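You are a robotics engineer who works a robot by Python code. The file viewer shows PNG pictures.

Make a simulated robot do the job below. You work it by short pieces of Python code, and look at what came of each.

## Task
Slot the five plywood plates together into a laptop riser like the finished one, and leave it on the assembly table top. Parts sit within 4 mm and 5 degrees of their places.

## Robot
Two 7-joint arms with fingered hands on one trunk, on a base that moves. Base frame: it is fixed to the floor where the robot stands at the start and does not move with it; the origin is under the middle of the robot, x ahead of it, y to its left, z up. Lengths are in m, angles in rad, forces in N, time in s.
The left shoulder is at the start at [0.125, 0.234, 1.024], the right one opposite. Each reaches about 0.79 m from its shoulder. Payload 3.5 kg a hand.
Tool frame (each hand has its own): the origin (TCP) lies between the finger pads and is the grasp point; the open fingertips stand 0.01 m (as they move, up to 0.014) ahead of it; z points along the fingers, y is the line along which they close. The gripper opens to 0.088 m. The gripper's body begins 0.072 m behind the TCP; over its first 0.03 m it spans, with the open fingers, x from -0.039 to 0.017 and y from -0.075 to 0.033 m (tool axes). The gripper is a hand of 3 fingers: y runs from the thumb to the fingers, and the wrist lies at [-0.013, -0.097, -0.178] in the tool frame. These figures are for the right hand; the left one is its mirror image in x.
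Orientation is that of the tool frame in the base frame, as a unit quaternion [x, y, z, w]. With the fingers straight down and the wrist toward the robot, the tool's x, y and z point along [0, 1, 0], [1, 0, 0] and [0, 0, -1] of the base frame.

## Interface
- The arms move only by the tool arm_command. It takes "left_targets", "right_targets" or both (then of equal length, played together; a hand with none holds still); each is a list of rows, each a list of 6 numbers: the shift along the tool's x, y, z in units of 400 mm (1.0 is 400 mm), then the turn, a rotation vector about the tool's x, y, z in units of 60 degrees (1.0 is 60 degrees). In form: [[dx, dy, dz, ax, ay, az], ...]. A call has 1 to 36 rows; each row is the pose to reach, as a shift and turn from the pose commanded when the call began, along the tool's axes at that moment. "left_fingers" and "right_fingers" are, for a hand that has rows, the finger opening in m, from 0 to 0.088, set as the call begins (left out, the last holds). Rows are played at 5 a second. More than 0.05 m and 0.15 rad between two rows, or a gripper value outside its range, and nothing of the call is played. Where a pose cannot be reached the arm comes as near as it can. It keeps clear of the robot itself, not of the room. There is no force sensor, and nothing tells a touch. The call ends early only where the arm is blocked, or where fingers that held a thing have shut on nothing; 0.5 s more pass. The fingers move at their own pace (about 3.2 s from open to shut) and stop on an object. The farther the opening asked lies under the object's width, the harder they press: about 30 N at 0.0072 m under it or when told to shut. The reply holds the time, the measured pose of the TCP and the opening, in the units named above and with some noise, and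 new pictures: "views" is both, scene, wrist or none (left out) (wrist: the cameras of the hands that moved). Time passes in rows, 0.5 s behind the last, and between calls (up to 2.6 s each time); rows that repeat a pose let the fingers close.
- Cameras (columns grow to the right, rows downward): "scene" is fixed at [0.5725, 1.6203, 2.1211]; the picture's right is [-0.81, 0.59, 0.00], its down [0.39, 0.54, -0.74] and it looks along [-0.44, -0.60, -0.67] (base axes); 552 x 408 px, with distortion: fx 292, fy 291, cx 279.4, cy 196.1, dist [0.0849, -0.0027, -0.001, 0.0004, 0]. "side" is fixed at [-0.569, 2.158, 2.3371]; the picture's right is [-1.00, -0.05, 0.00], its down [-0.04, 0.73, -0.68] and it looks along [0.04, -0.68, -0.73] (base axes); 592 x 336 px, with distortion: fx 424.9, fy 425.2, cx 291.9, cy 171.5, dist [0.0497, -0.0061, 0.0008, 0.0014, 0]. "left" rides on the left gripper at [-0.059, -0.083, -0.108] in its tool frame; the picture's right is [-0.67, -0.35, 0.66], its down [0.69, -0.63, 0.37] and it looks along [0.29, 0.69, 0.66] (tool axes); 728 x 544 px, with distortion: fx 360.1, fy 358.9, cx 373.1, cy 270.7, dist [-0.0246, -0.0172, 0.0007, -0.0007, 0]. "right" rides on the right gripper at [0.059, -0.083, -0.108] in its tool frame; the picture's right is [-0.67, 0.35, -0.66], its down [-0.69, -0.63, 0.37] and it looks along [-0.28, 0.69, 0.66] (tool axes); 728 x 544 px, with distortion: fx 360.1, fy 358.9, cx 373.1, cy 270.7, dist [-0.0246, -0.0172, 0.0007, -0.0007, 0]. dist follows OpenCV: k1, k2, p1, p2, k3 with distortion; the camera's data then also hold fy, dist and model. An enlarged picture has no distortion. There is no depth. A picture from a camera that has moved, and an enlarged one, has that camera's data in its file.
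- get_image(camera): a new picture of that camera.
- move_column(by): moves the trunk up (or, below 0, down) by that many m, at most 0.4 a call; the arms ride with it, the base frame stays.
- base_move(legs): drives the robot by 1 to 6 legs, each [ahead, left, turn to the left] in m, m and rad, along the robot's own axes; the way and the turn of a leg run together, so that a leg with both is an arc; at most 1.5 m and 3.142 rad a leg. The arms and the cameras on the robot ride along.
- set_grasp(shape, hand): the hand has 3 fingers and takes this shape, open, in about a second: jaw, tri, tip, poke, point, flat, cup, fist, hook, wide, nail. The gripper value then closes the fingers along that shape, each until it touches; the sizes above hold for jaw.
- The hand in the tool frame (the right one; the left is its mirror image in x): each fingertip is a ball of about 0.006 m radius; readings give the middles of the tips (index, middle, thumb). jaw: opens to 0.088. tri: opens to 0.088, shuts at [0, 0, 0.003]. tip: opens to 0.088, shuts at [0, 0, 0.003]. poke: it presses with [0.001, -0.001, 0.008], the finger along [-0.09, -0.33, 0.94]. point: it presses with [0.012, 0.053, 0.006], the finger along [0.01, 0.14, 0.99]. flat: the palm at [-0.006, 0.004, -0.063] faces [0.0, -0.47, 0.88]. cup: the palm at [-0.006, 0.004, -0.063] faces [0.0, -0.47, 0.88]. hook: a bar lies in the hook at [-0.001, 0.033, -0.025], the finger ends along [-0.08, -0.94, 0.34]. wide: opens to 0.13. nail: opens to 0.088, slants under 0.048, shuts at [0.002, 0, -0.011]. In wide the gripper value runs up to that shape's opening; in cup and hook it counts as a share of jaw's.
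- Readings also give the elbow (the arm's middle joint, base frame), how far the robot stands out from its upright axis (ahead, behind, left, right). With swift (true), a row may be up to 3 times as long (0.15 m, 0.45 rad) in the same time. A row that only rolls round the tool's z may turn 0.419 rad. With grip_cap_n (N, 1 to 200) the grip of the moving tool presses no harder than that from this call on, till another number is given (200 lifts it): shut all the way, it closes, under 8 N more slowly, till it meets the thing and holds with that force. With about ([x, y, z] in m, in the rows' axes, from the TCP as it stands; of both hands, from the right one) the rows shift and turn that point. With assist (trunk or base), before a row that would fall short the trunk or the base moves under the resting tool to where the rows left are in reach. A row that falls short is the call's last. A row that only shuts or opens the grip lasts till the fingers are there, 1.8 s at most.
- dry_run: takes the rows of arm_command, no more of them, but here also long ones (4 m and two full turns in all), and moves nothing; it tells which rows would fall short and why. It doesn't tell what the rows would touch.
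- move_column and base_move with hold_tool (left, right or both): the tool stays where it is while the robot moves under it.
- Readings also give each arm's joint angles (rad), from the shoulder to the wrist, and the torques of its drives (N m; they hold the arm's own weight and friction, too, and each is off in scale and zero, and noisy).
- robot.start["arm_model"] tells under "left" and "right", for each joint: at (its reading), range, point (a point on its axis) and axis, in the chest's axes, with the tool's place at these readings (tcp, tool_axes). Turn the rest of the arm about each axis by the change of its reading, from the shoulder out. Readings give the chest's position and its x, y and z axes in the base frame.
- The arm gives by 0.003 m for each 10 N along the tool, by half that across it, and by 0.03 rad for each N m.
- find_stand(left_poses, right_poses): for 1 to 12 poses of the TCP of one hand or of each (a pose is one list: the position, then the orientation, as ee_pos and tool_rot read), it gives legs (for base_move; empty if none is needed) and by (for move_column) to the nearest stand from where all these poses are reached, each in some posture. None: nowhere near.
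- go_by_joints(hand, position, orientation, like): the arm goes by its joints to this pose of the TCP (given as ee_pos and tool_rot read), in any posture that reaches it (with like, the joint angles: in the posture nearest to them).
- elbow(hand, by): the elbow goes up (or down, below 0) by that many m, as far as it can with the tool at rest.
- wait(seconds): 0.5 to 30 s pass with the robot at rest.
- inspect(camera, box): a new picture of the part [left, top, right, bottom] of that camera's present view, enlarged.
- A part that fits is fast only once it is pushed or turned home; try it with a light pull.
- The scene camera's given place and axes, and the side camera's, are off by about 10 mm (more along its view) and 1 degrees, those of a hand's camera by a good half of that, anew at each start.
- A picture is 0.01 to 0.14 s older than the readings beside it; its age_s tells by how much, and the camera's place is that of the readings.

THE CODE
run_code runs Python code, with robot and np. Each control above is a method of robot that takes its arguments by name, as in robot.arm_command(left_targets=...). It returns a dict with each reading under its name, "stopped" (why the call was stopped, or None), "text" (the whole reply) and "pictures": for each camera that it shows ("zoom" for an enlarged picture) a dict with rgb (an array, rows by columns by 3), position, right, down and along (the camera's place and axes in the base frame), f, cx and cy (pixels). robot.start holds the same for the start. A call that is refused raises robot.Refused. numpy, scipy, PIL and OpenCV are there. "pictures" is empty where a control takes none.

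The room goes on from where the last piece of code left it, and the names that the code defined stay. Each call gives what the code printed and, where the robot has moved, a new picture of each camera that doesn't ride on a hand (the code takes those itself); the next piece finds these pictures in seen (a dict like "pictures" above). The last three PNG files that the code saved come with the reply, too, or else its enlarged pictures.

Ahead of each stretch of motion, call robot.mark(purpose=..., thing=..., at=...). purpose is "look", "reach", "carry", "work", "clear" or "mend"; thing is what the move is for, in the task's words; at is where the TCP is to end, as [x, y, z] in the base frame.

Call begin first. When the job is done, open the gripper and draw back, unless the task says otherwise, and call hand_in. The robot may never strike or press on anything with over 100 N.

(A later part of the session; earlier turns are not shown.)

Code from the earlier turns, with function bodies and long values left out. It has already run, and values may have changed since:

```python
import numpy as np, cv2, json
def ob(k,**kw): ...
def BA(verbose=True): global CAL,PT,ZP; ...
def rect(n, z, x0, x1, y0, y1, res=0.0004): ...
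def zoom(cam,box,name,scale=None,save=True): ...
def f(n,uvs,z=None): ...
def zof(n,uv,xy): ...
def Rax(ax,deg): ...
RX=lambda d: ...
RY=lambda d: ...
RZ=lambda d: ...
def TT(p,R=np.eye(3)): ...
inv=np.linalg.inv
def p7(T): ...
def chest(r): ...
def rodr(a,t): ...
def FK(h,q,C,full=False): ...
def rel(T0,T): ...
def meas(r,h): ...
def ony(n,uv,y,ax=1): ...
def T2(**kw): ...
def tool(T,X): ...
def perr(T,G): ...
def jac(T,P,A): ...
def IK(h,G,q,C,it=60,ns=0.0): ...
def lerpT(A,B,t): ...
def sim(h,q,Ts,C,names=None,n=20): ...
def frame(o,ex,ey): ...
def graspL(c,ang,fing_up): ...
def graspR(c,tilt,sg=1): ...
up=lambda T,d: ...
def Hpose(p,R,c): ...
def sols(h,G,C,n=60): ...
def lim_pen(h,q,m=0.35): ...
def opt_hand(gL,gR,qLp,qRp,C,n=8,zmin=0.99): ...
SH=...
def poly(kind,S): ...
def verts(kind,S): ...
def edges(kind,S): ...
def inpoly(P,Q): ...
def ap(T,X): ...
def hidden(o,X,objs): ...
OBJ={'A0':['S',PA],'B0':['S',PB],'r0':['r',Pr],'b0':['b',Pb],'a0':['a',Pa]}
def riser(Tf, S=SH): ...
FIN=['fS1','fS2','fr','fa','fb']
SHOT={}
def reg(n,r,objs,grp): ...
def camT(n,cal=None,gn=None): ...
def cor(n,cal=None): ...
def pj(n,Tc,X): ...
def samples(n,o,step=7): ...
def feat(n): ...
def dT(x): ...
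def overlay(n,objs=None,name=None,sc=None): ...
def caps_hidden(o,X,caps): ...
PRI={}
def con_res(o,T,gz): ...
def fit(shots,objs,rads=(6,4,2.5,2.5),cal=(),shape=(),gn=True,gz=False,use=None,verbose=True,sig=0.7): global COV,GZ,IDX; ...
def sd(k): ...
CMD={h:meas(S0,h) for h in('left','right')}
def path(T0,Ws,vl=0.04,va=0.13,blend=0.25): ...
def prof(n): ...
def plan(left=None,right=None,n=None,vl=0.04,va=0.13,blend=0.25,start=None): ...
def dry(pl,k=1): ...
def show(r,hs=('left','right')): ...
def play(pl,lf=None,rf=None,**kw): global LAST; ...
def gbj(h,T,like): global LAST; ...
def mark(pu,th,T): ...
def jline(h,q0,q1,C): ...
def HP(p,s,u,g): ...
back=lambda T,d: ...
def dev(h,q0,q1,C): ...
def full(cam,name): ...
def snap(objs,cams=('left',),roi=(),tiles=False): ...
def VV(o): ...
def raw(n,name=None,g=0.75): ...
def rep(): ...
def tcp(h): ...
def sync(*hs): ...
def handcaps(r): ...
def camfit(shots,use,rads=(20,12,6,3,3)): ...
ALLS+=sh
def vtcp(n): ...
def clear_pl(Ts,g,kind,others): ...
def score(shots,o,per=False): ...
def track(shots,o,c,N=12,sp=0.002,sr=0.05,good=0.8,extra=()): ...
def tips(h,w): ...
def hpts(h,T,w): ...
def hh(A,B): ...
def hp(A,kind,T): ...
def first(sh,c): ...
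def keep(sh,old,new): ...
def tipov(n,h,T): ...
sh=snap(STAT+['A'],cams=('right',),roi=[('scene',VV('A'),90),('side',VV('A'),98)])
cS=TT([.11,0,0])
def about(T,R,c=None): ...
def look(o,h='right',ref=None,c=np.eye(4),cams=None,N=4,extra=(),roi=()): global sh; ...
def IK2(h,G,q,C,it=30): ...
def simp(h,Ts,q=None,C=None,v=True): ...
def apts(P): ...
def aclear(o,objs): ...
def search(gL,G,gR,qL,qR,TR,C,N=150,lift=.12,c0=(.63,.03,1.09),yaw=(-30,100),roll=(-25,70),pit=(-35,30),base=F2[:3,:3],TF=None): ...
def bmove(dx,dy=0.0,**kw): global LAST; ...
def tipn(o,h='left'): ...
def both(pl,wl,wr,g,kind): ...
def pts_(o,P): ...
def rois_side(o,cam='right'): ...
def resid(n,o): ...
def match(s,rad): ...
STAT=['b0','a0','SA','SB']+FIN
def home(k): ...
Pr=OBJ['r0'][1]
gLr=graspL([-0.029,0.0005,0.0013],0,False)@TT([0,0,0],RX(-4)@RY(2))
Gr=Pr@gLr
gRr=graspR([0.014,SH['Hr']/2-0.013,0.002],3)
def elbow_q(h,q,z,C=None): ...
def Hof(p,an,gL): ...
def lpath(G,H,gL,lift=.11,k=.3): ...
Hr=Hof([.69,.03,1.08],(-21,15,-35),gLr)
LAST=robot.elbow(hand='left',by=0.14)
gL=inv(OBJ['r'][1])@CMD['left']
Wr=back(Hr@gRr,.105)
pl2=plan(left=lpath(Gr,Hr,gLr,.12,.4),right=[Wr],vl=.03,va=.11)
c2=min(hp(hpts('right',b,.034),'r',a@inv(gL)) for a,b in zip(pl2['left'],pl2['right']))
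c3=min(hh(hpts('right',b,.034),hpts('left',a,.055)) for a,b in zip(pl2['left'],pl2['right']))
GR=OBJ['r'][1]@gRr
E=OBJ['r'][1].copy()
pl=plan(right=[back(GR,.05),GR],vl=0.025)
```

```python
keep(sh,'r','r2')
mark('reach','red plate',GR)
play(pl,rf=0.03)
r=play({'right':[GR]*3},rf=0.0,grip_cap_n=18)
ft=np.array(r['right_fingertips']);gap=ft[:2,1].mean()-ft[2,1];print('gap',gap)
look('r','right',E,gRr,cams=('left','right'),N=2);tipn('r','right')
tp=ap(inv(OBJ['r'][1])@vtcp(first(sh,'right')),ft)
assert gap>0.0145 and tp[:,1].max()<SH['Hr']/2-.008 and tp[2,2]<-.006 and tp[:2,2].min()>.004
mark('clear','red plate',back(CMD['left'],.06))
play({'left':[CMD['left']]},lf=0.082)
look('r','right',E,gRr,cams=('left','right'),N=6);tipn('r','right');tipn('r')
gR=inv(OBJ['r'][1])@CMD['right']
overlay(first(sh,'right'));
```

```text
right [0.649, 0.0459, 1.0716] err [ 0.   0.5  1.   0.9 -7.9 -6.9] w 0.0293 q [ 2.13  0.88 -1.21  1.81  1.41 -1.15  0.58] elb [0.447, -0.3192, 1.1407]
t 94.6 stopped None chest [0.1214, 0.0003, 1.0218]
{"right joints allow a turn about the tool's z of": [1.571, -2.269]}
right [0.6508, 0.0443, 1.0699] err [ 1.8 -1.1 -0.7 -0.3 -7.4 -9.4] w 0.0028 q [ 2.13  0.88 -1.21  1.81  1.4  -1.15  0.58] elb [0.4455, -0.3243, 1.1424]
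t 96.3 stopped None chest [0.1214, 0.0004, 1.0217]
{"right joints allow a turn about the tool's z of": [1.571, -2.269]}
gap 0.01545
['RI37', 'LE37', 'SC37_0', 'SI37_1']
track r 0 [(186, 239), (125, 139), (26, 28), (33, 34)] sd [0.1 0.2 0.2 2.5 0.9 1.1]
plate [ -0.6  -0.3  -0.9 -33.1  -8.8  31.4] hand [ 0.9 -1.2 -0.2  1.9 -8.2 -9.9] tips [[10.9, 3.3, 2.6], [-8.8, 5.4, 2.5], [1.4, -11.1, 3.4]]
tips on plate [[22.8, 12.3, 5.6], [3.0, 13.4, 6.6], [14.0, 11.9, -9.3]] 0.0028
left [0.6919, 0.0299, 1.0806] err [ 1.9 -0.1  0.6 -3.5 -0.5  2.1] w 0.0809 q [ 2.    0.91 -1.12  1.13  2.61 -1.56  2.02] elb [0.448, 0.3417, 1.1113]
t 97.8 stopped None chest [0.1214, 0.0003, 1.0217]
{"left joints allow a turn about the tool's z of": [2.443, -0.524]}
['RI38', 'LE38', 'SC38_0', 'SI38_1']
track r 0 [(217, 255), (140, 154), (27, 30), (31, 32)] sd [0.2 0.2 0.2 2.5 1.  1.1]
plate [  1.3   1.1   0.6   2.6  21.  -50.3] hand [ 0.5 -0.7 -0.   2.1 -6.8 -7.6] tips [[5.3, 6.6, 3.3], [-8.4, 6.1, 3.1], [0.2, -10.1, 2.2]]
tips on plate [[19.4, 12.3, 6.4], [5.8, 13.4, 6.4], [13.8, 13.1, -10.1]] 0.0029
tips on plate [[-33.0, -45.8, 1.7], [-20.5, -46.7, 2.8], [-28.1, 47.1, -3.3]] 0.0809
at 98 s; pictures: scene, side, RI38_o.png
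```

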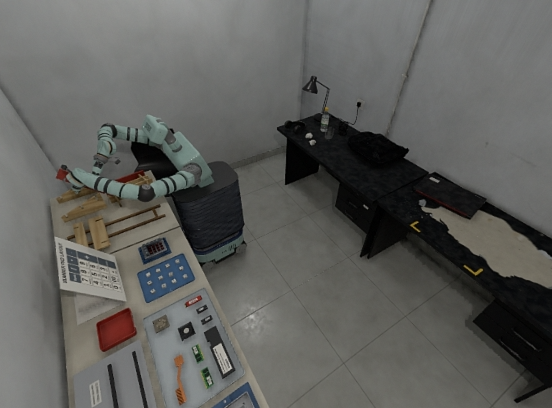

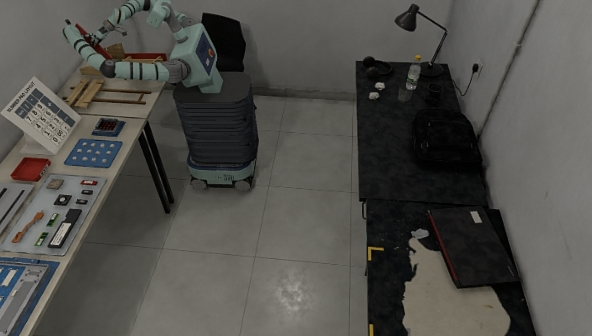

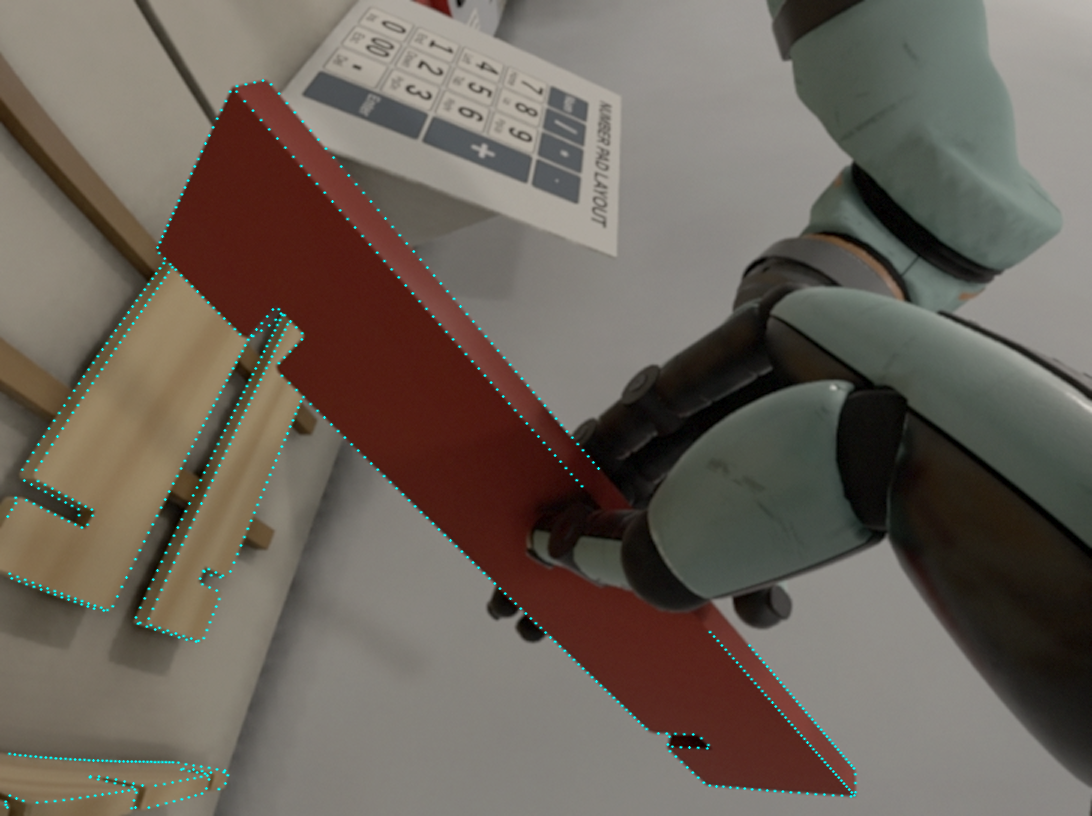

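```python
TFr=home('r')@gR
WR=[TT(-0.025*OBJ['r'][1][:3,2])@CMD['right'],TT([-.025,0,0])@up(TFr,.15),up(TFr,.056)]
oR=simp('right',plan(right=WR+[TFr])['right']);print(aclear(oR,FIN+['SA','SB']))
Pb=OBJ['b0'][1]
for sg,sl in((1,-1),(-1,-1),(-1,1)):
    gLb=graspL([0.029*sl,0.0,0.0008],0,True)@TT([0,0,0],RX(-4)@RY(2));Gb=Pb@gLb
    gRb=graspR([-0.014*sl,SH['Hb']/2-0.014,0.002*sg],-3*sl,sg)
    print(sg,sl,[[int(1000*hh(hpts('left',gLb,wl),hpts('right',back(gRb,d),wr))) for d in(.04,.02,0)] for wl,wr in((.068,.032),(.09,.005))])
    oL=simp('left',plan(left=[back(CMD['left'],.06),up(Gb,.06),Gb])['left'])
    TF=home('b')@(gRb if sg==1 else TT([0,0,0],RY(180))@gRb)
    o_=search(gLb,Gb,gRb,oL['q'],oR['q'],TFr,chest(LAST),250,c0=(.68,.03,1.1),yaw=(-30,60),roll=(10,90),pit=(-45,30),TF=TF)
    globals()['outb%d%d'%(sg+1,sl+1)]=o_
```

```text
r 17 [ 1.86  0.59 -1.41  0.76  1.56 -1.15  0.97] {'err': 0.0, 'step': 0.161, 'ez': 1.039, 'wz': 1.028, 'marg': 0.727, 'q6': 1.135} [ 0.48 -0.26  1.04] [ 0.74 -0.13  1.03]
0.07358150127351896
1 -1 [[16, 9, 6], [15, 9, 6]]
l 17 [ 1.61  1.06 -1.28  1.62  1.28 -1.26  1.41] {'err': 0.0, 'step': 0.142, 'ez': 1.02, 'wz': 0.989, 'marg': 0.888, 'q6': 1.26} [0.43 0.41 1.02] [0.62 0.2  0.99]
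52.9 [ 0.62 -0.01  1.17] [-22.  14.  25.] up [ 0.31 -0.37  0.88] 
    20 [ 1.43  0.55 -0.27  1.42  2.65 -0.99 -0.23] 0.05 0.14 17 [ 2.13  0.82 -0.79  1.11  2.72 -1.75  0.5 ] 0.24
54.1 [ 0.67 -0.    1.17] [ 10.  26. -15.] up [-0.18 -0.46  0.87] 
    20 [ 1.53  0.6  -0.27  1.3   2.54 -1.1  -0.79] 0.09 0.26 21 [ 1.95  0.88 -0.69  1.31  2.55 -1.46 -0.32] 0.15
54.2 [0.61 0.09 1.06] [17. 19. -9.] up [-0.06 -0.36  0.93] 
    20 [ 1.4   1.35 -1.04  1.84  0.48  0.78  0.61] 0.12 0.21 21 [ 1.86  0.71 -0.79  1.49  2.4  -1.36 -0.27] 0.16
55.5 [0.62 0.1  1.05] [12. 22.  3.] up [ 0.13 -0.35  0.93] 
    18 [ 1.71  1.4  -1.47  1.82  0.72  0.87  0.58] 0.12 0.4 21 [ 1.87  0.61 -0.76  1.27  2.55 -1.51 -0.22] 0.13
55.5 [0.63 0.07 1.17] [ 6. 30. -8.] up [-0.09 -0.5   0.86] 
    20 [ 1.42  0.83 -0.23  1.48  2.66 -1.13 -0.59] 0.08 0.22 20 [ 1.99  0.76 -0.71  1.38  2.42 -1.3  -0.14] 0.16
56.5 [ 0.67 -0.02  1.08] [ 16.  39. -31.] up [-0.36 -0.66  0.66] 
    20 [ 1.55  0.65 -0.48  1.22  2.63 -1.27 -1.01] 0.09 0.25 21 [ 1.49  1.03 -0.63  1.74  2.37 -0.81 -0.8 ] 0.2
-1 -1 [[23, 20, 15], [23, 21, 13]]
l 17 [ 1.61  1.06 -1.28  1.62  1.28 -1.26  1.41] {'err': 0.0, 'step': 0.142, 'ez': 1.02, 'wz': 0.989, 'marg': 0.888, 'q6': 1.26} [0.43 0.41 1.02] [0.62 0.2  0.99]
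38.1 [ 0.67 -0.01  1.04] [59. 24.  2.] up [ 0.36 -0.18  0.92] 
    17 [ 1.6   0.93 -1.18  2.08 -0.08 -1.2   2.08] 0.1 0.21 13 [ 2.29  0.69 -1.36  1.07  2.53 -2.26  2.23] 0.25
40.3 [ 0.66 -0.01  1.09] [ 60.  30. -11.] up [ 0.33 -0.41  0.85] 
    17 [ 1.68  1.01 -1.04  2.09  0.25 -0.97  1.62] 0.12 0.18 14 [ 2.31  0.83 -1.34  1.16  2.6  -2.11  2.27] 0.19
44.2 [0.65 0.1  1.03] [ 60.  43. -29.] up [ 0.27 -0.72  0.64] 
    15 [ 1.52  1.41 -0.96  2.1   0.83 -0.33  0.68] 0.12 0.14 17 [ 2.17  0.77 -1.32  1.4   2.35 -1.54  2.49] 0.17
44.5 [0.66 0.09 1.12] [ 52.  16. -22.] up [-0.03 -0.46  0.89] 
    20 [ 1.2   1.14 -0.5   2.01 -0.03 -0.13  1.17] 0.08 0.19 16 [ 2.52  0.67 -1.47  1.28  2.33 -1.85  2.62] 0.21
44.6 [0.61 0.09 1.15] [ 45.  14. -19.] up [-0.07 -0.39  0.92] 
    18 [ 1.16  1.19 -0.41  2.1  -0.01 -0.11  1.26] 0.09 0.19 17 [ 2.7   0.64 -1.57  1.28  2.53 -1.99  2.79] 0.22
44.8 [ 0.7  -0.03  1.1 ] [ 60.  19. -32.] up [-0.03 -0.59  0.81] 
    21 [ 1.57  0.9  -0.93  1.83 -0.16 -0.42  1.25] 0.12 0.2 15 [ 2.25  1.06 -1.34  1.52  2.13 -1.58  2.31] 0.18
-1 1 [[20, 17, 16], [18, 19, 14]]
l 17 [ 1.7   0.93 -1.36  1.6   1.28 -1.32  1.55] {'err': 0.0, 'step': 0.136, 'ez': 1.026, 'wz': 0.989, 'marg': 0.916, 'q6': 1.324} [0.45 0.37 1.03] [0.62 0.14 0.99]
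43.9 [0.61 0.   1.07] [ 38.  24. -20.] up [-0.04 -0.51  0.86] 
    18 [ 1.34  1.07 -0.74  2.05  0.06 -0.12  1.14] 0.09 0.15 16 [ 2.47  0.65 -1.51  1.11  2.52 -2.03  2.71] 0.21
44.3 [0.66 0.03 1.1 ] [ 46.  17. -29.] up [-0.15 -0.53  0.83] 
    19 [ 1.32  1.05 -0.67  1.91 -0.07  0.03  1.01] 0.08 0.16 16 [ 2.46  0.54 -1.43  0.94  2.28 -1.92  2.54] 0.2
45.9 [0.64 0.03 1.05] [ 46.  23. -28.] up [-0.08 -0.58  0.81] 
    20 [ 1.27  1.1  -0.73  2.   -0.06 -0.04  1.07] 0.08 0.18 16 [ 2.39  0.63 -1.44  1.13  2.31 -1.83  2.61] 0.2
47.2 [0.7  0.1  1.12] [ 48.  20. -40.] up [-0.23 -0.65  0.73] 
    21 [ 1.89  1.35 -1.43  1.69  0.71  0.57  0.18] 0.12 0.28 16 [ 2.46  0.29 -1.34  0.51  2.12 -1.76  2.38] 0.18
49.7 [ 0.67 -0.03  1.13] [ 41.  15. -38.] up [-0.33 -0.56  0.76] 
    23 [ 1.6   0.95 -0.89  1.7   0.17  0.21  0.64] 0.12 0.19 17 [ 2.5   0.8  -1.47  1.22  2.19 -1.83  2.67] 0.19
50.7 [ 0.66 -0.04  1.07] [ 32.  47. -22.] up [ 0.04 -0.77  0.64] 
    17 [ 1.64  0.92 -0.83  1.68  1.99 -0.58 -0.4 ] 0.12 0.33 19 [ 2.21  0.74 -1.22  0.91  2.57 -2.07  2.68] 0.18
at 98 s; pictures: none, as the robot has not moved
```

```python
gLb=graspL([-0.027,0.0,0.0008],0,True)@TT([0,0,0],RX(-4)@RY(1));Gb=Pb@gLb
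pl=plan(left=[back(CMD['left'],.06),up(Gb,.08)],right=WR,vl=.033,va=.115);assert dry(pl)
clear_pl(pl['right'],gR,'r',FIN+['SA','SB']);both(pl,.08,.005,gR,'r')
print([int(1000*min(hp(hpts(h,T,w),*OBJ[b]) for b in FIN+['SA','SB'] for T in pl[h])) for h,w in(('left',.085),('right',.005))])
```

```text
dry 17 every row is in reach
clear [94, 79, 77, 80, 86, 83, 81, 80, 80, 81, 84, 86, 79, 62, 36, 18, 12]
minz [167, 163, 162, 161, 161, 161, 161, 160, 160, 160, 159, 157, 145, 123, 92, 70, 63] maxx 0.846 maxy 0.088
[16, 17, 35, 46, 63, 88, 118, 143, 137, 123, 116, 121, 132, 144, 152, 159, 162] [12, 50, 82, 90, 85, 74, 63, 69, 89, 115, 132, 151, 166, 176, 183, 187, 188]
[132, 83]
at 98 s; pictures: scene, side
```

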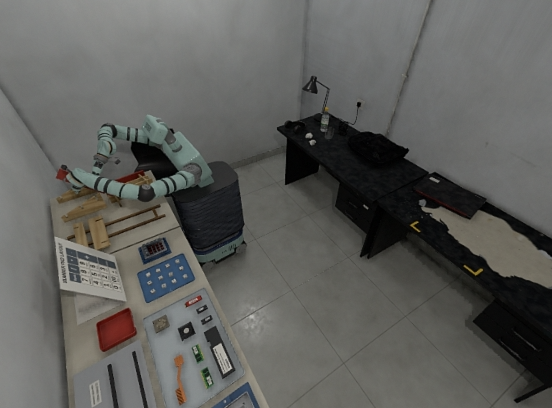

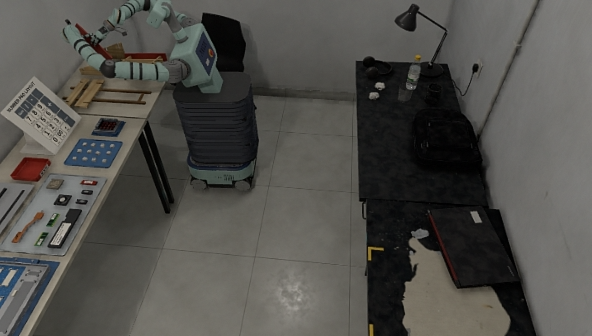

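```python
WR[-1]=up(TFr,.060)
pl=plan(left=[back(CMD['left'],.06),up(Gb,.08)],right=WR,vl=.03,va=.105)
mark('carry','red plate',TFr)
play(pl,lf=0.084)
def joints(o):
    k=OBJ[o][0];i={'r':'1','a':'2','b':'3'}[k];T=OBJ[o][1];sg=np.sign(T[1,0]);out=[]
    for S_,e in(('SA',1),('SB',-1)):
        Ti=inv(OBJ[S_][1]);m=ap(Ti@T,[e*sg*SH['sp'],-SH['H'+k]/2,0]);b=ap(Ti@T,[e*sg*SH['sp'],-SH['H'+k]/2+SH['d'+k],0])
        out.append([SH['s'+i]-m[0],m[2],SH['s'+i]-b[0],b[2],b[1]-SH['b'+i]]);print('  ',S_,'mouth dx %.1f dy %.1f | root dx %.1f dy %.1f | to go %.1f'%tuple(np.array(out[-1])*1000))
    return np.array(out)
def jrois(o,cams=('right','left')):
    k=OBJ[o][0];i={'r':'1','a':'2','b':'3'}[k];T=OBJ[o][1];sg=np.sign(T[1,0]);R=[];s=SH['s'+i];top=.04+s*.08/.22
    for S_,e in(('SA',1),('SB',-1)):
        X=np.r_[pts_(S_,[(s-.02,top-.007),(s+.02,top+.007),(s,SH['b'+i]-.005)]),pts_(o,[(e*sg*.131,-SH['H'+k]/2),(e*sg*.131,SH['H'+k]/2),(e*sg*.075,-SH['H'+k]/2)])]
        R+=[(c,X,125) for c in cams if c=='right' or S_=='SA']
    return R
OBJ['r']=['r',CMD['right']@inv(gR)]
look('r','right',home('r'),cams=('left','right'),N=6,roi=jrois('r'));joints('r')
overlay(first(sh,'right'));[overlay(n) for n in sh if n.startswith('RI') and '_' in n];
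```

```text
left [0.7325, 0.1848, 0.898] err [ 0.6 -0.4  0.1  2.5 -1.6  2.4] w 0.0845 q [ 1.63  1.07 -1.05  1.64  1.45 -1.5   1.37] elb [0.4278, 0.4079, 1.035]
right [0.8447, -0.1283, 0.9133] err [ 3.2  0.6 -0.1  1.  -6.9 -0.3] w 0.0037 q [ 1.95  0.61 -1.38  0.75  1.64 -1.26  0.95] elb [0.4799, -0.2597, 1.0737]
t 102.1 stopped None chest [0.1207, 0.0004, 1.0232]
{"left joints allow a turn about the tool's z of": [1.745, -1.745], "right joints allow a turn about the tool's z of": [0.524, -0.524]}
['LE39', 'RI39', 'SC39_0', 'SI39_1', 'RI39_2', 'RI39_4']
track r 2 [(0, 0), (238, 247), (42, 56), (43, 44), (189, 209), (339, 349)] sd [0.1 0.1 0.1 1.2 0.6 0.7]
plate [ -0.1   3.5  60.3  17.9   5.4 -69.7] hand [ 0.3  2.4 -0.1  1.3 -5.2 -2.3] tips [[4.1, 6.3, 2.6], [-8.8, 5.3, 2.9], [0.2, -10.1, 2.2]]
   SA mouth dx 6.3 dy 3.3 | root dx 6.4 dy 2.9 | to go 62.0
   SB mouth dx -6.9 dy 4.7 | root dx -6.8 dy 4.3 | to go 58.7
at 102 s; pictures: scene, side, RI39_o.png, RI39_2_o.png, RI39_4_o.png
```

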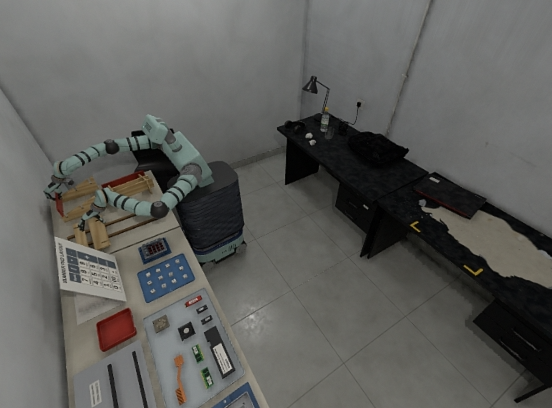

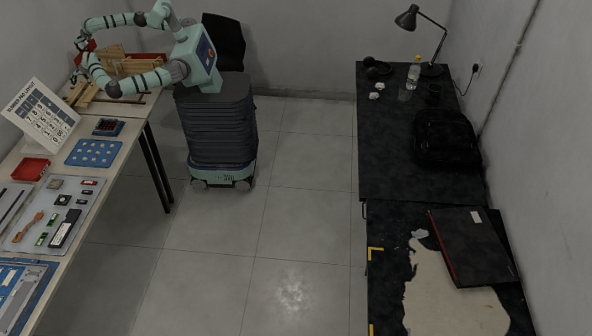

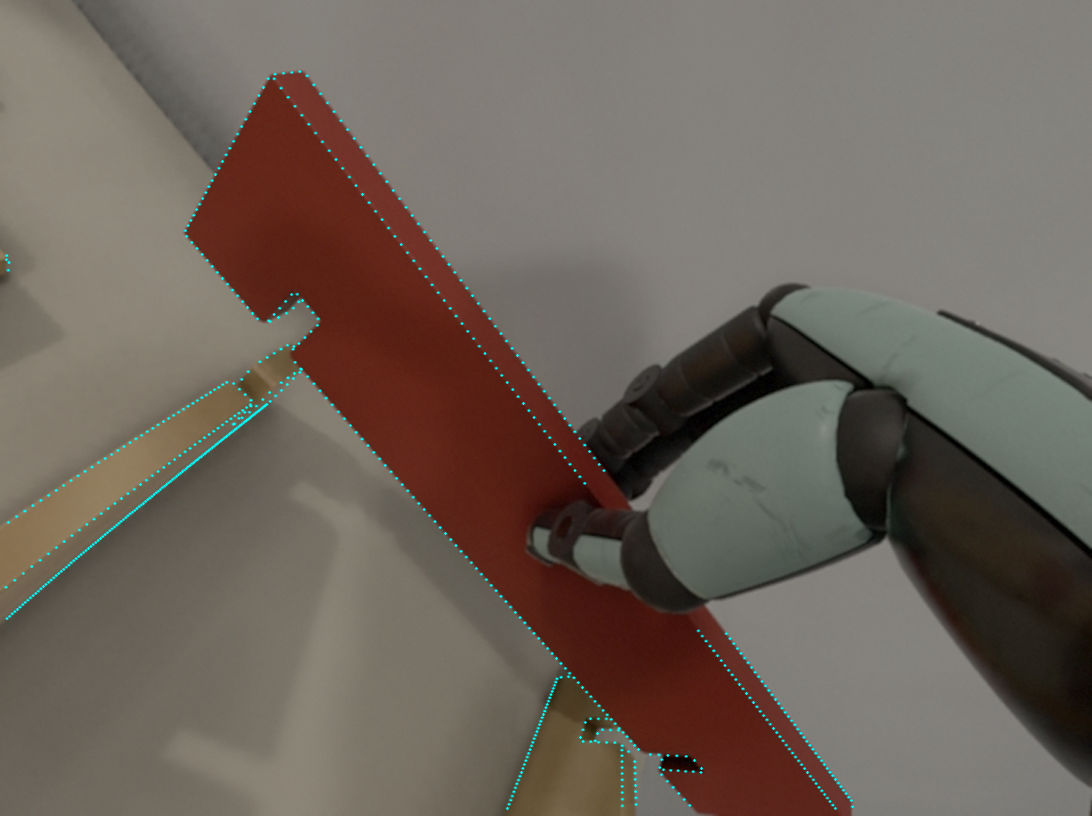

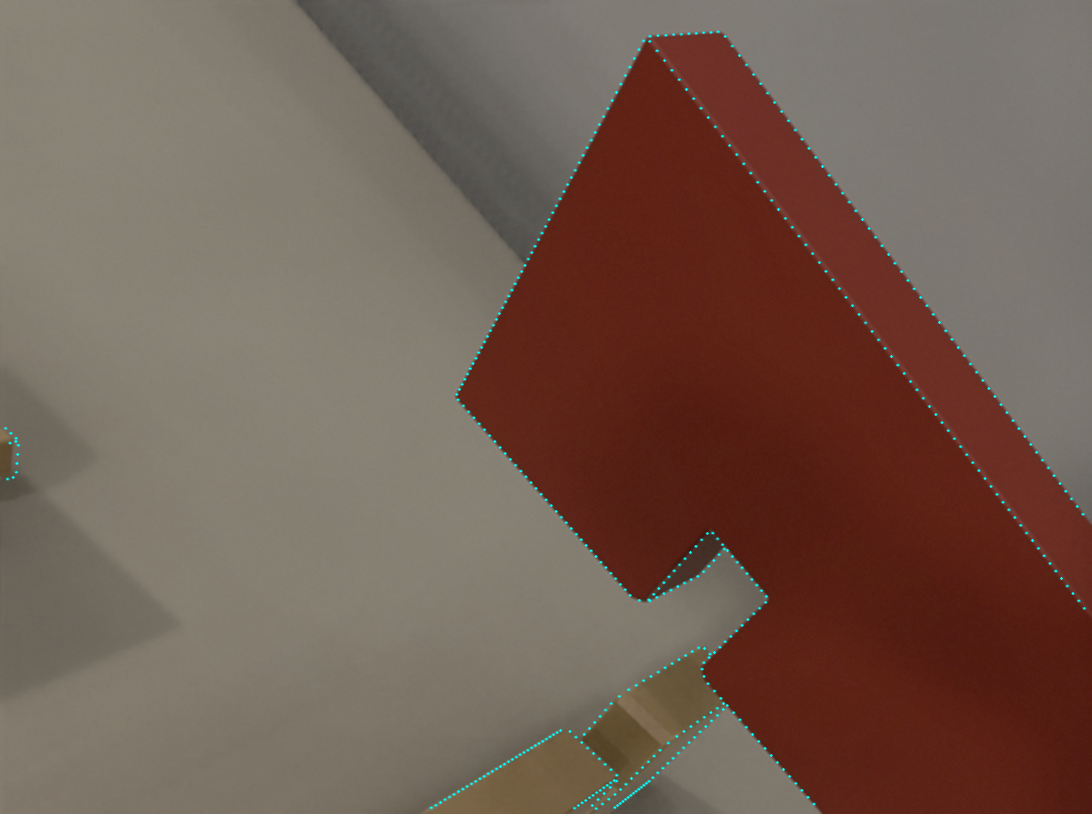

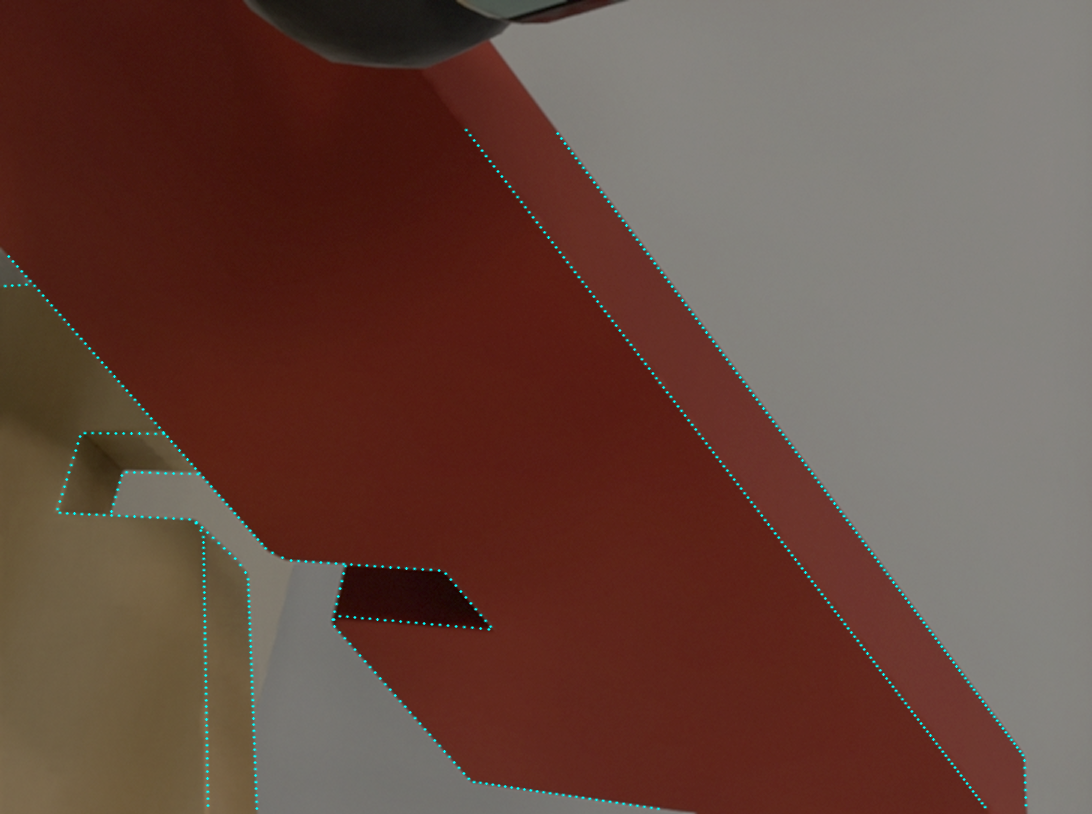

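```python
keep(sh,'r','r3')
def step(o,d,n=4,gain=1.0,off=(0,0,0),**kw):
    k=OBJ[o][0];Hm=home(k)
    if OBJ[o][1][1,0]<0: Hm=Hm@TT([0,0,0],RY(180))
    g=inv(OBJ[o][1])@CMD['right'];dz=Hm[2,3]+d-OBJ[o][1][2,3]
    Tn=TT(off)@lerpT(up(CMD['right'],dz),up(Hm@g,d),gain)
    play(plan(right=[Tn],n=n),**kw);OBJ[o][1]=CMD['right']@inv(g)
    look(o,'right',Hm,N=4,roi=jrois(o,('right',)));return joints(o)
def jv(): [overlay(n) for n in sh if n.startswith('RI') and '_' in n]
J=step('r',0.0465,5);overlay(sh[0]);
```

```text
right [0.8433, -0.1302, 0.9005] err [ 2.5  1.9  1.2  1.1 -5.6 -4.9] w 0.0037 q [ 1.92  0.64 -1.37  0.81  1.62 -1.22  0.89] elb [0.4767, -0.2731, 1.0645]
t 103.9 stopped None chest [0.1206, 0.0004, 1.0232]
{"right joints allow a turn about the tool's z of": [0.698, -0.524]}
['RI40', 'SC40_0', 'SI40_1', 'RI40_2', 'RI40_3']
track r 0 [(236, 245), (26, 53), (13, 16), (189, 207), (365, 377)] sd [0.1 0.1 0.1 1.2 0.6 0.7]
plate [-0.5 -0.  48.  -0.7 -0.2 -0.6] hand [-0.3  2.4  1.3 -0.1 -4.7 -8.7] tips [[4.1, 6.3, 2.6], [-8.8, 5.3, 2.9], [0.2, -10.1, 2.2]]
   SA mouth dx -0.4 dy -0.4 | root dx -0.4 dy -0.4 | to go 47.9
   SB mouth dx -0.6 dy 0.4 | root dx -0.6 dy 0.4 | to go 48.1
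at 104 s; pictures: scene, side, RI40_o.png
```

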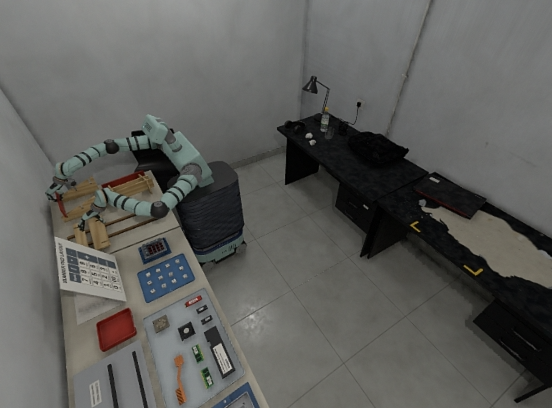

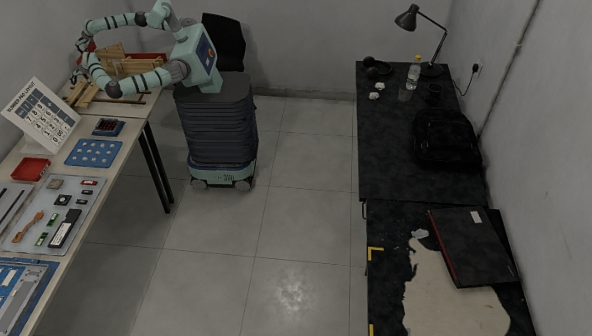

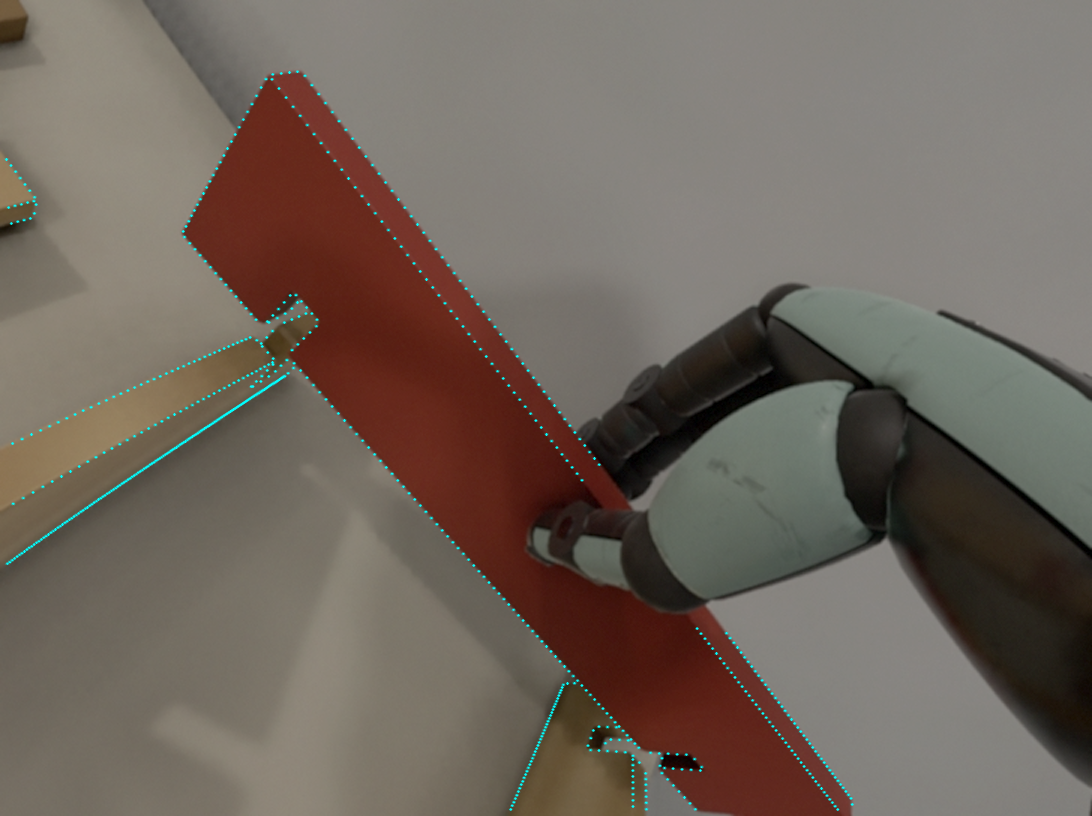

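```python
mark('work','red plate',home('r')@gR)
J=step('r',0.0255,6);jv()
```

```text
right [0.8426, -0.1312, 0.8788] err [ 1.3  0.9  2.  -1.3 -4.1  2.8] w 0.0037 q [ 1.88  0.64 -1.38  0.82  1.58 -1.18  0.89] elb [0.4789, -0.2767, 1.053]
t 105.5 stopped None chest [0.1206, 0.0004, 1.0232]
{"right joints allow a turn about the tool's z of": [0.698, -0.524]}
['RI41', 'SC41_0', 'SI41_1', 'RI41_2', 'RI41_3']
track r 0 [(221, 229), (27, 53), (0, 0), (185, 199), (213, 350)] sd [0.1 0.1 0.1 1.4 0.7 0.7]
plate [ 0.2 -0.  26.3  8.  -1.9 12.9] hand [-0.2  2.6  2.1 -2.6 -4.6  0.6] tips [[4.1, 6.3, 2.6], [-8.8, 5.3, 2.9], [0.2, -10.1, 2.2]]
   SA mouth dx -1.0 dy -0.2 | root dx -1.0 dy -0.4 | to go 27.1
   SB mouth dx 1.5 dy 0.6 | root dx 1.5 dy 0.5 | to go 25.6
at 105 s; pictures: scene, side, RI41_2_o.png, RI41_3_o.png
```

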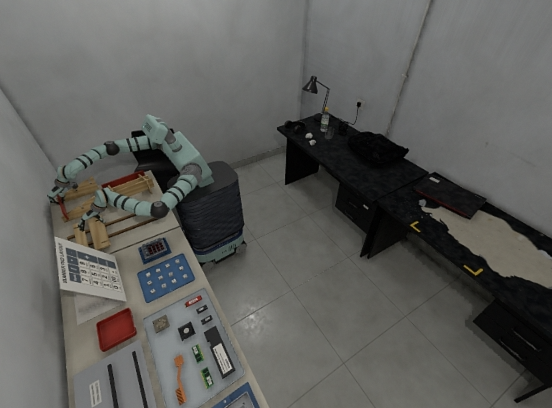

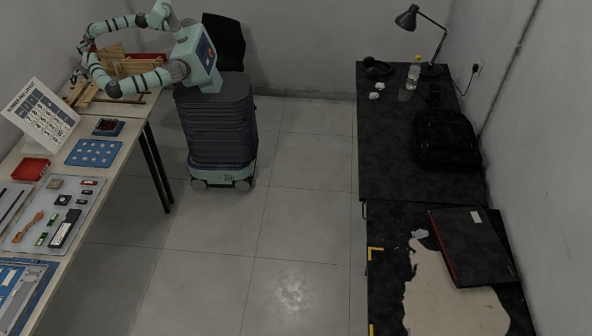

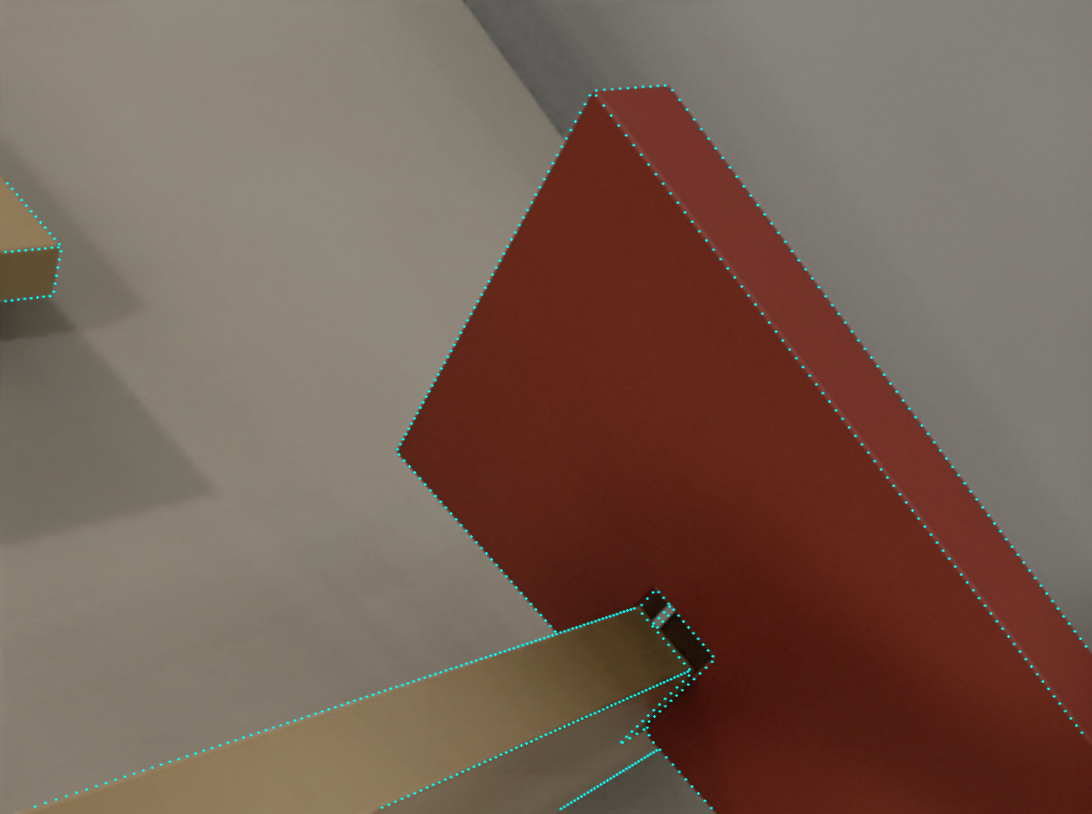

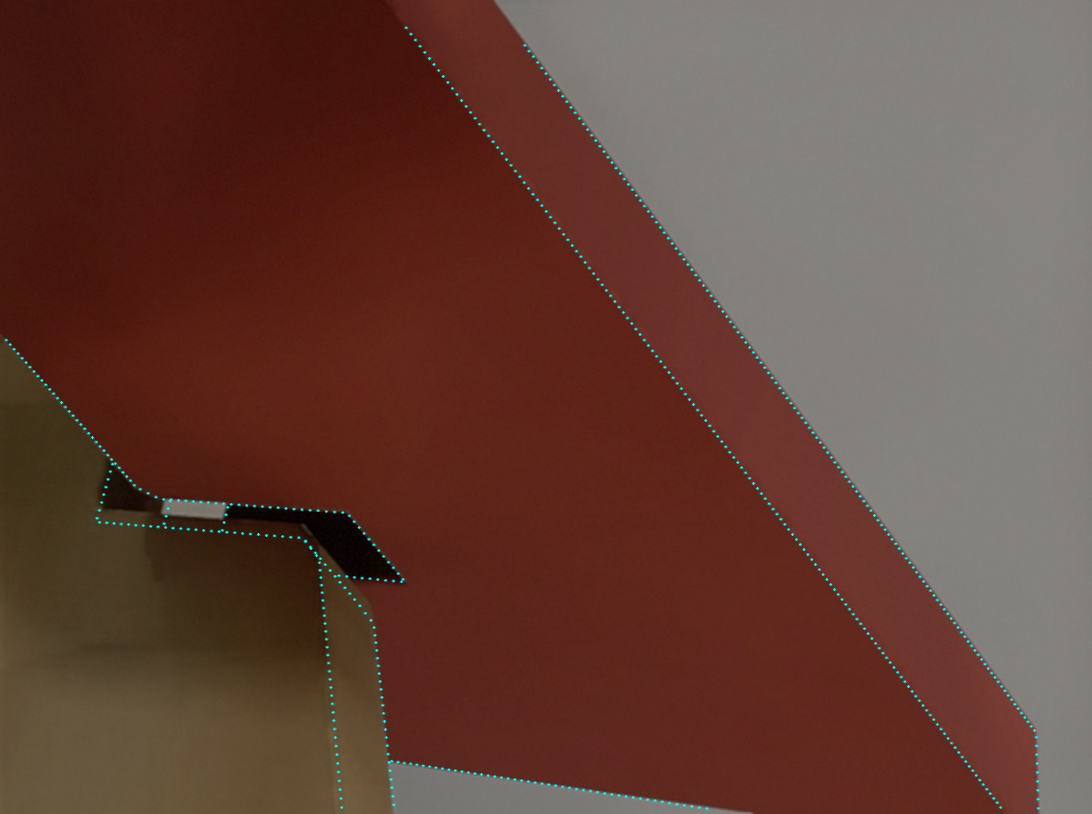

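```python
def refit(objs,tight=('SA','SB'),rads=(14,9,5,3,2.5)):
    global sh
    sh=sh+snap(SHOT[sh[0]]['objs'],cams=('left',),roi=[('scene',np.r_[VV('SA'),VV('SB')],80),('side',np.r_[VV('SA'),VV('SB')],80)])
    old={o:OBJ[o][1].copy() for o in objs}
    for o in tight: PRI[o]=(old[o],0.002,0.015)
    fit(sh,objs,rads=rads,verbose=False)
    for o in objs:
        c=cS if OBJ[o][0]=='S' else np.eye(4);print(o,'moved',(perr(old[o]@c,OBJ[o][1]@c)*1000).round(1),round(score(sh,o),2))
    for o in tight: del PRI[o]
refit(['r','SA','SB']);joints('r');overlay(sh[-2]);overlay(sh[0]);
```

```text
['LE42', 'SC42_0', 'SI42_1']
r moved [-0.4 -0.3 -0.1  2.3 -0.2 -1.2] 0.76
SA moved [ 0.2 -0.1 -0.   1.4 -0.1 -2.3] 0.89
SB moved [ 0.1  0.3  0.  -1.8  0.1  4.1] 0.77
   SA mouth dx -1.4 dy -0.1 | root dx -1.4 dy -0.3 | to go 27.2
   SB mouth dx 0.9 dy -0.5 | root dx 0.9 dy -0.7 | to go 25.2
at 105 s; pictures: SC42_0_o.png, RI41_o.png
```

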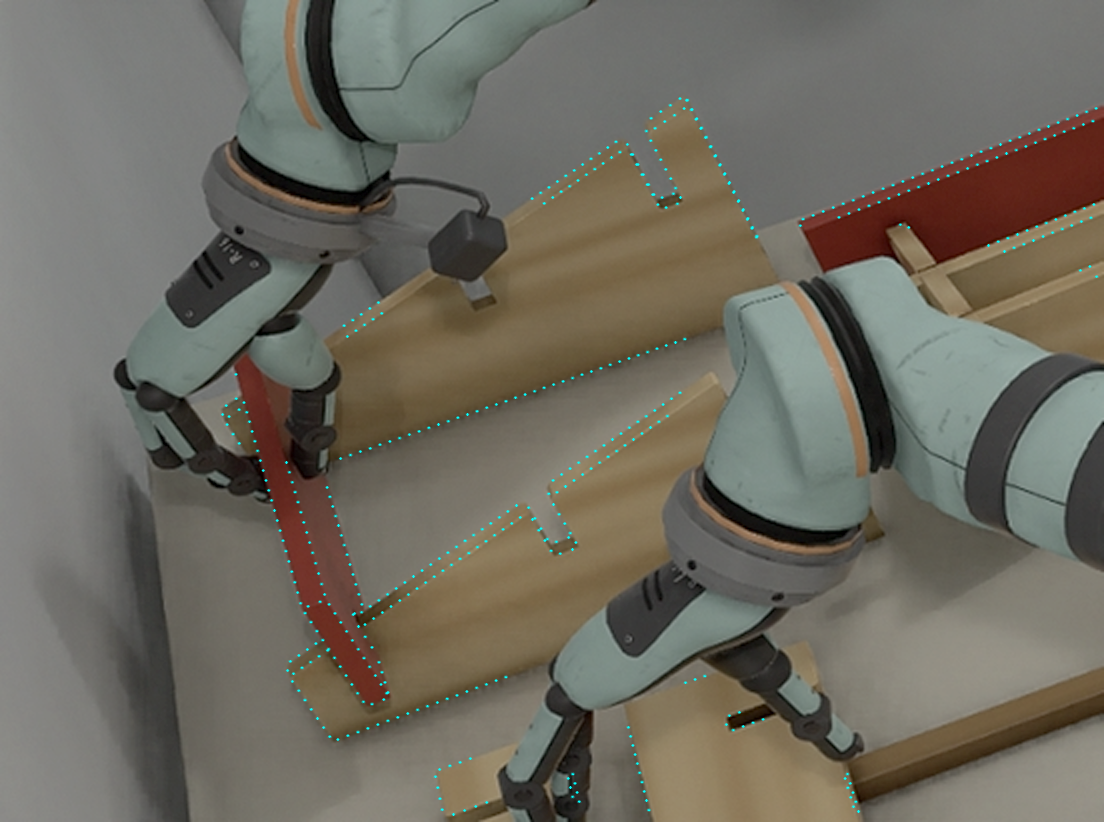

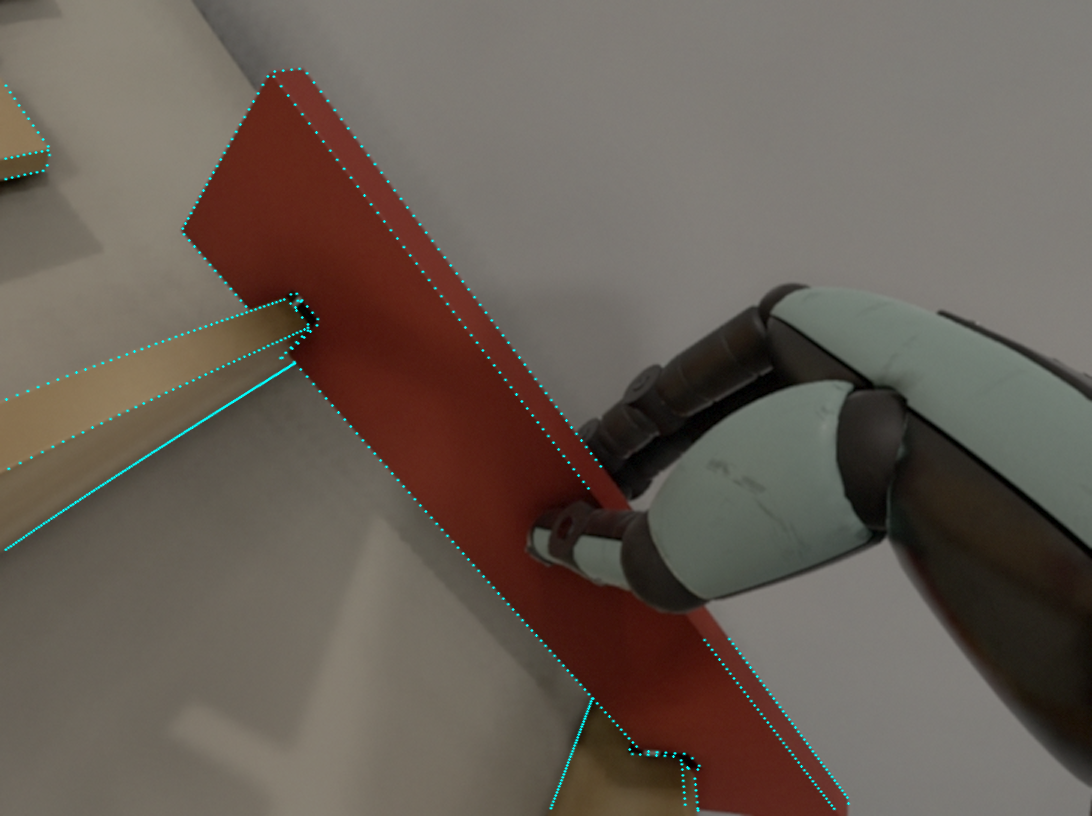

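```python
def step(o,d,n=4,gain=1.0,off=(0,0,0),front=True,**kw):
    k=OBJ[o][0];Hm=home(k)
    if OBJ[o][1][1,0]<0: Hm=Hm@TT([0,0,0],RY(180))
    g=inv(OBJ[o][1])@CMD['right'];dz=Hm[2,3]+d-OBJ[o][1][2,3];T0=CMD['right']
    Tn=TT(off)@lerpT(up(T0,dz),up(Hm@g,d),gain)
    rows=[up(lerpT(T0,up(Tn,-dz),min(1,(i+1)/1.5) if front else u),dz*u**(1.3 if front else 1)) for i,u in enumerate(prof(n))]
    play({'right':rows},**kw);OBJ[o][1]=CMD['right']@inv(g)
    look(o,'right',Hm,N=4,roi=jrois(o,('right',)));return joints(o)
J=step('r',0.016,5);overlay(sh[0]);
```

```text
right [0.8428, -0.1302, 0.8724] err [ 1.   1.1  5.9 -1.7 -7.5 -2.2] w 0.0038 q [ 1.88  0.62 -1.38  0.8   1.57 -1.18  0.91] elb [0.4787, -0.2662, 1.05]
t 106.8 stopped None chest [0.1192, 0.0012, 1.0223]
{"right joints allow a turn about the tool's z of": [0.698, -0.524]}
['RI43', 'SC43_0', 'SI43_1', 'RI43_2', 'RI43_3']
track r 3 [(44, 220), (3, 48), (0, 0), (55, 194), (133, 345)] sd [0.1 0.1 0.1 2.1 1.  1.2]
plate [ -2.2  -0.3  19.   -4.4 -43.6   9.9] hand [-0.6  2.1  6.6 -4.4 -5.7 -6.4] tips [[4.1, 6.3, 2.6], [-8.8, 5.3, 2.9], [-0.9, -8.8, 1.5]]
   SA mouth dx -1.9 dy -0.3 | root dx -2.8 dy -0.2 | to go 18.6
   SB mouth dx -0.1 dy -0.6 | root dx -0.9 dy -0.5 | to go 19.4
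at 107 s; pictures: scene, side, RI43_o.png
```

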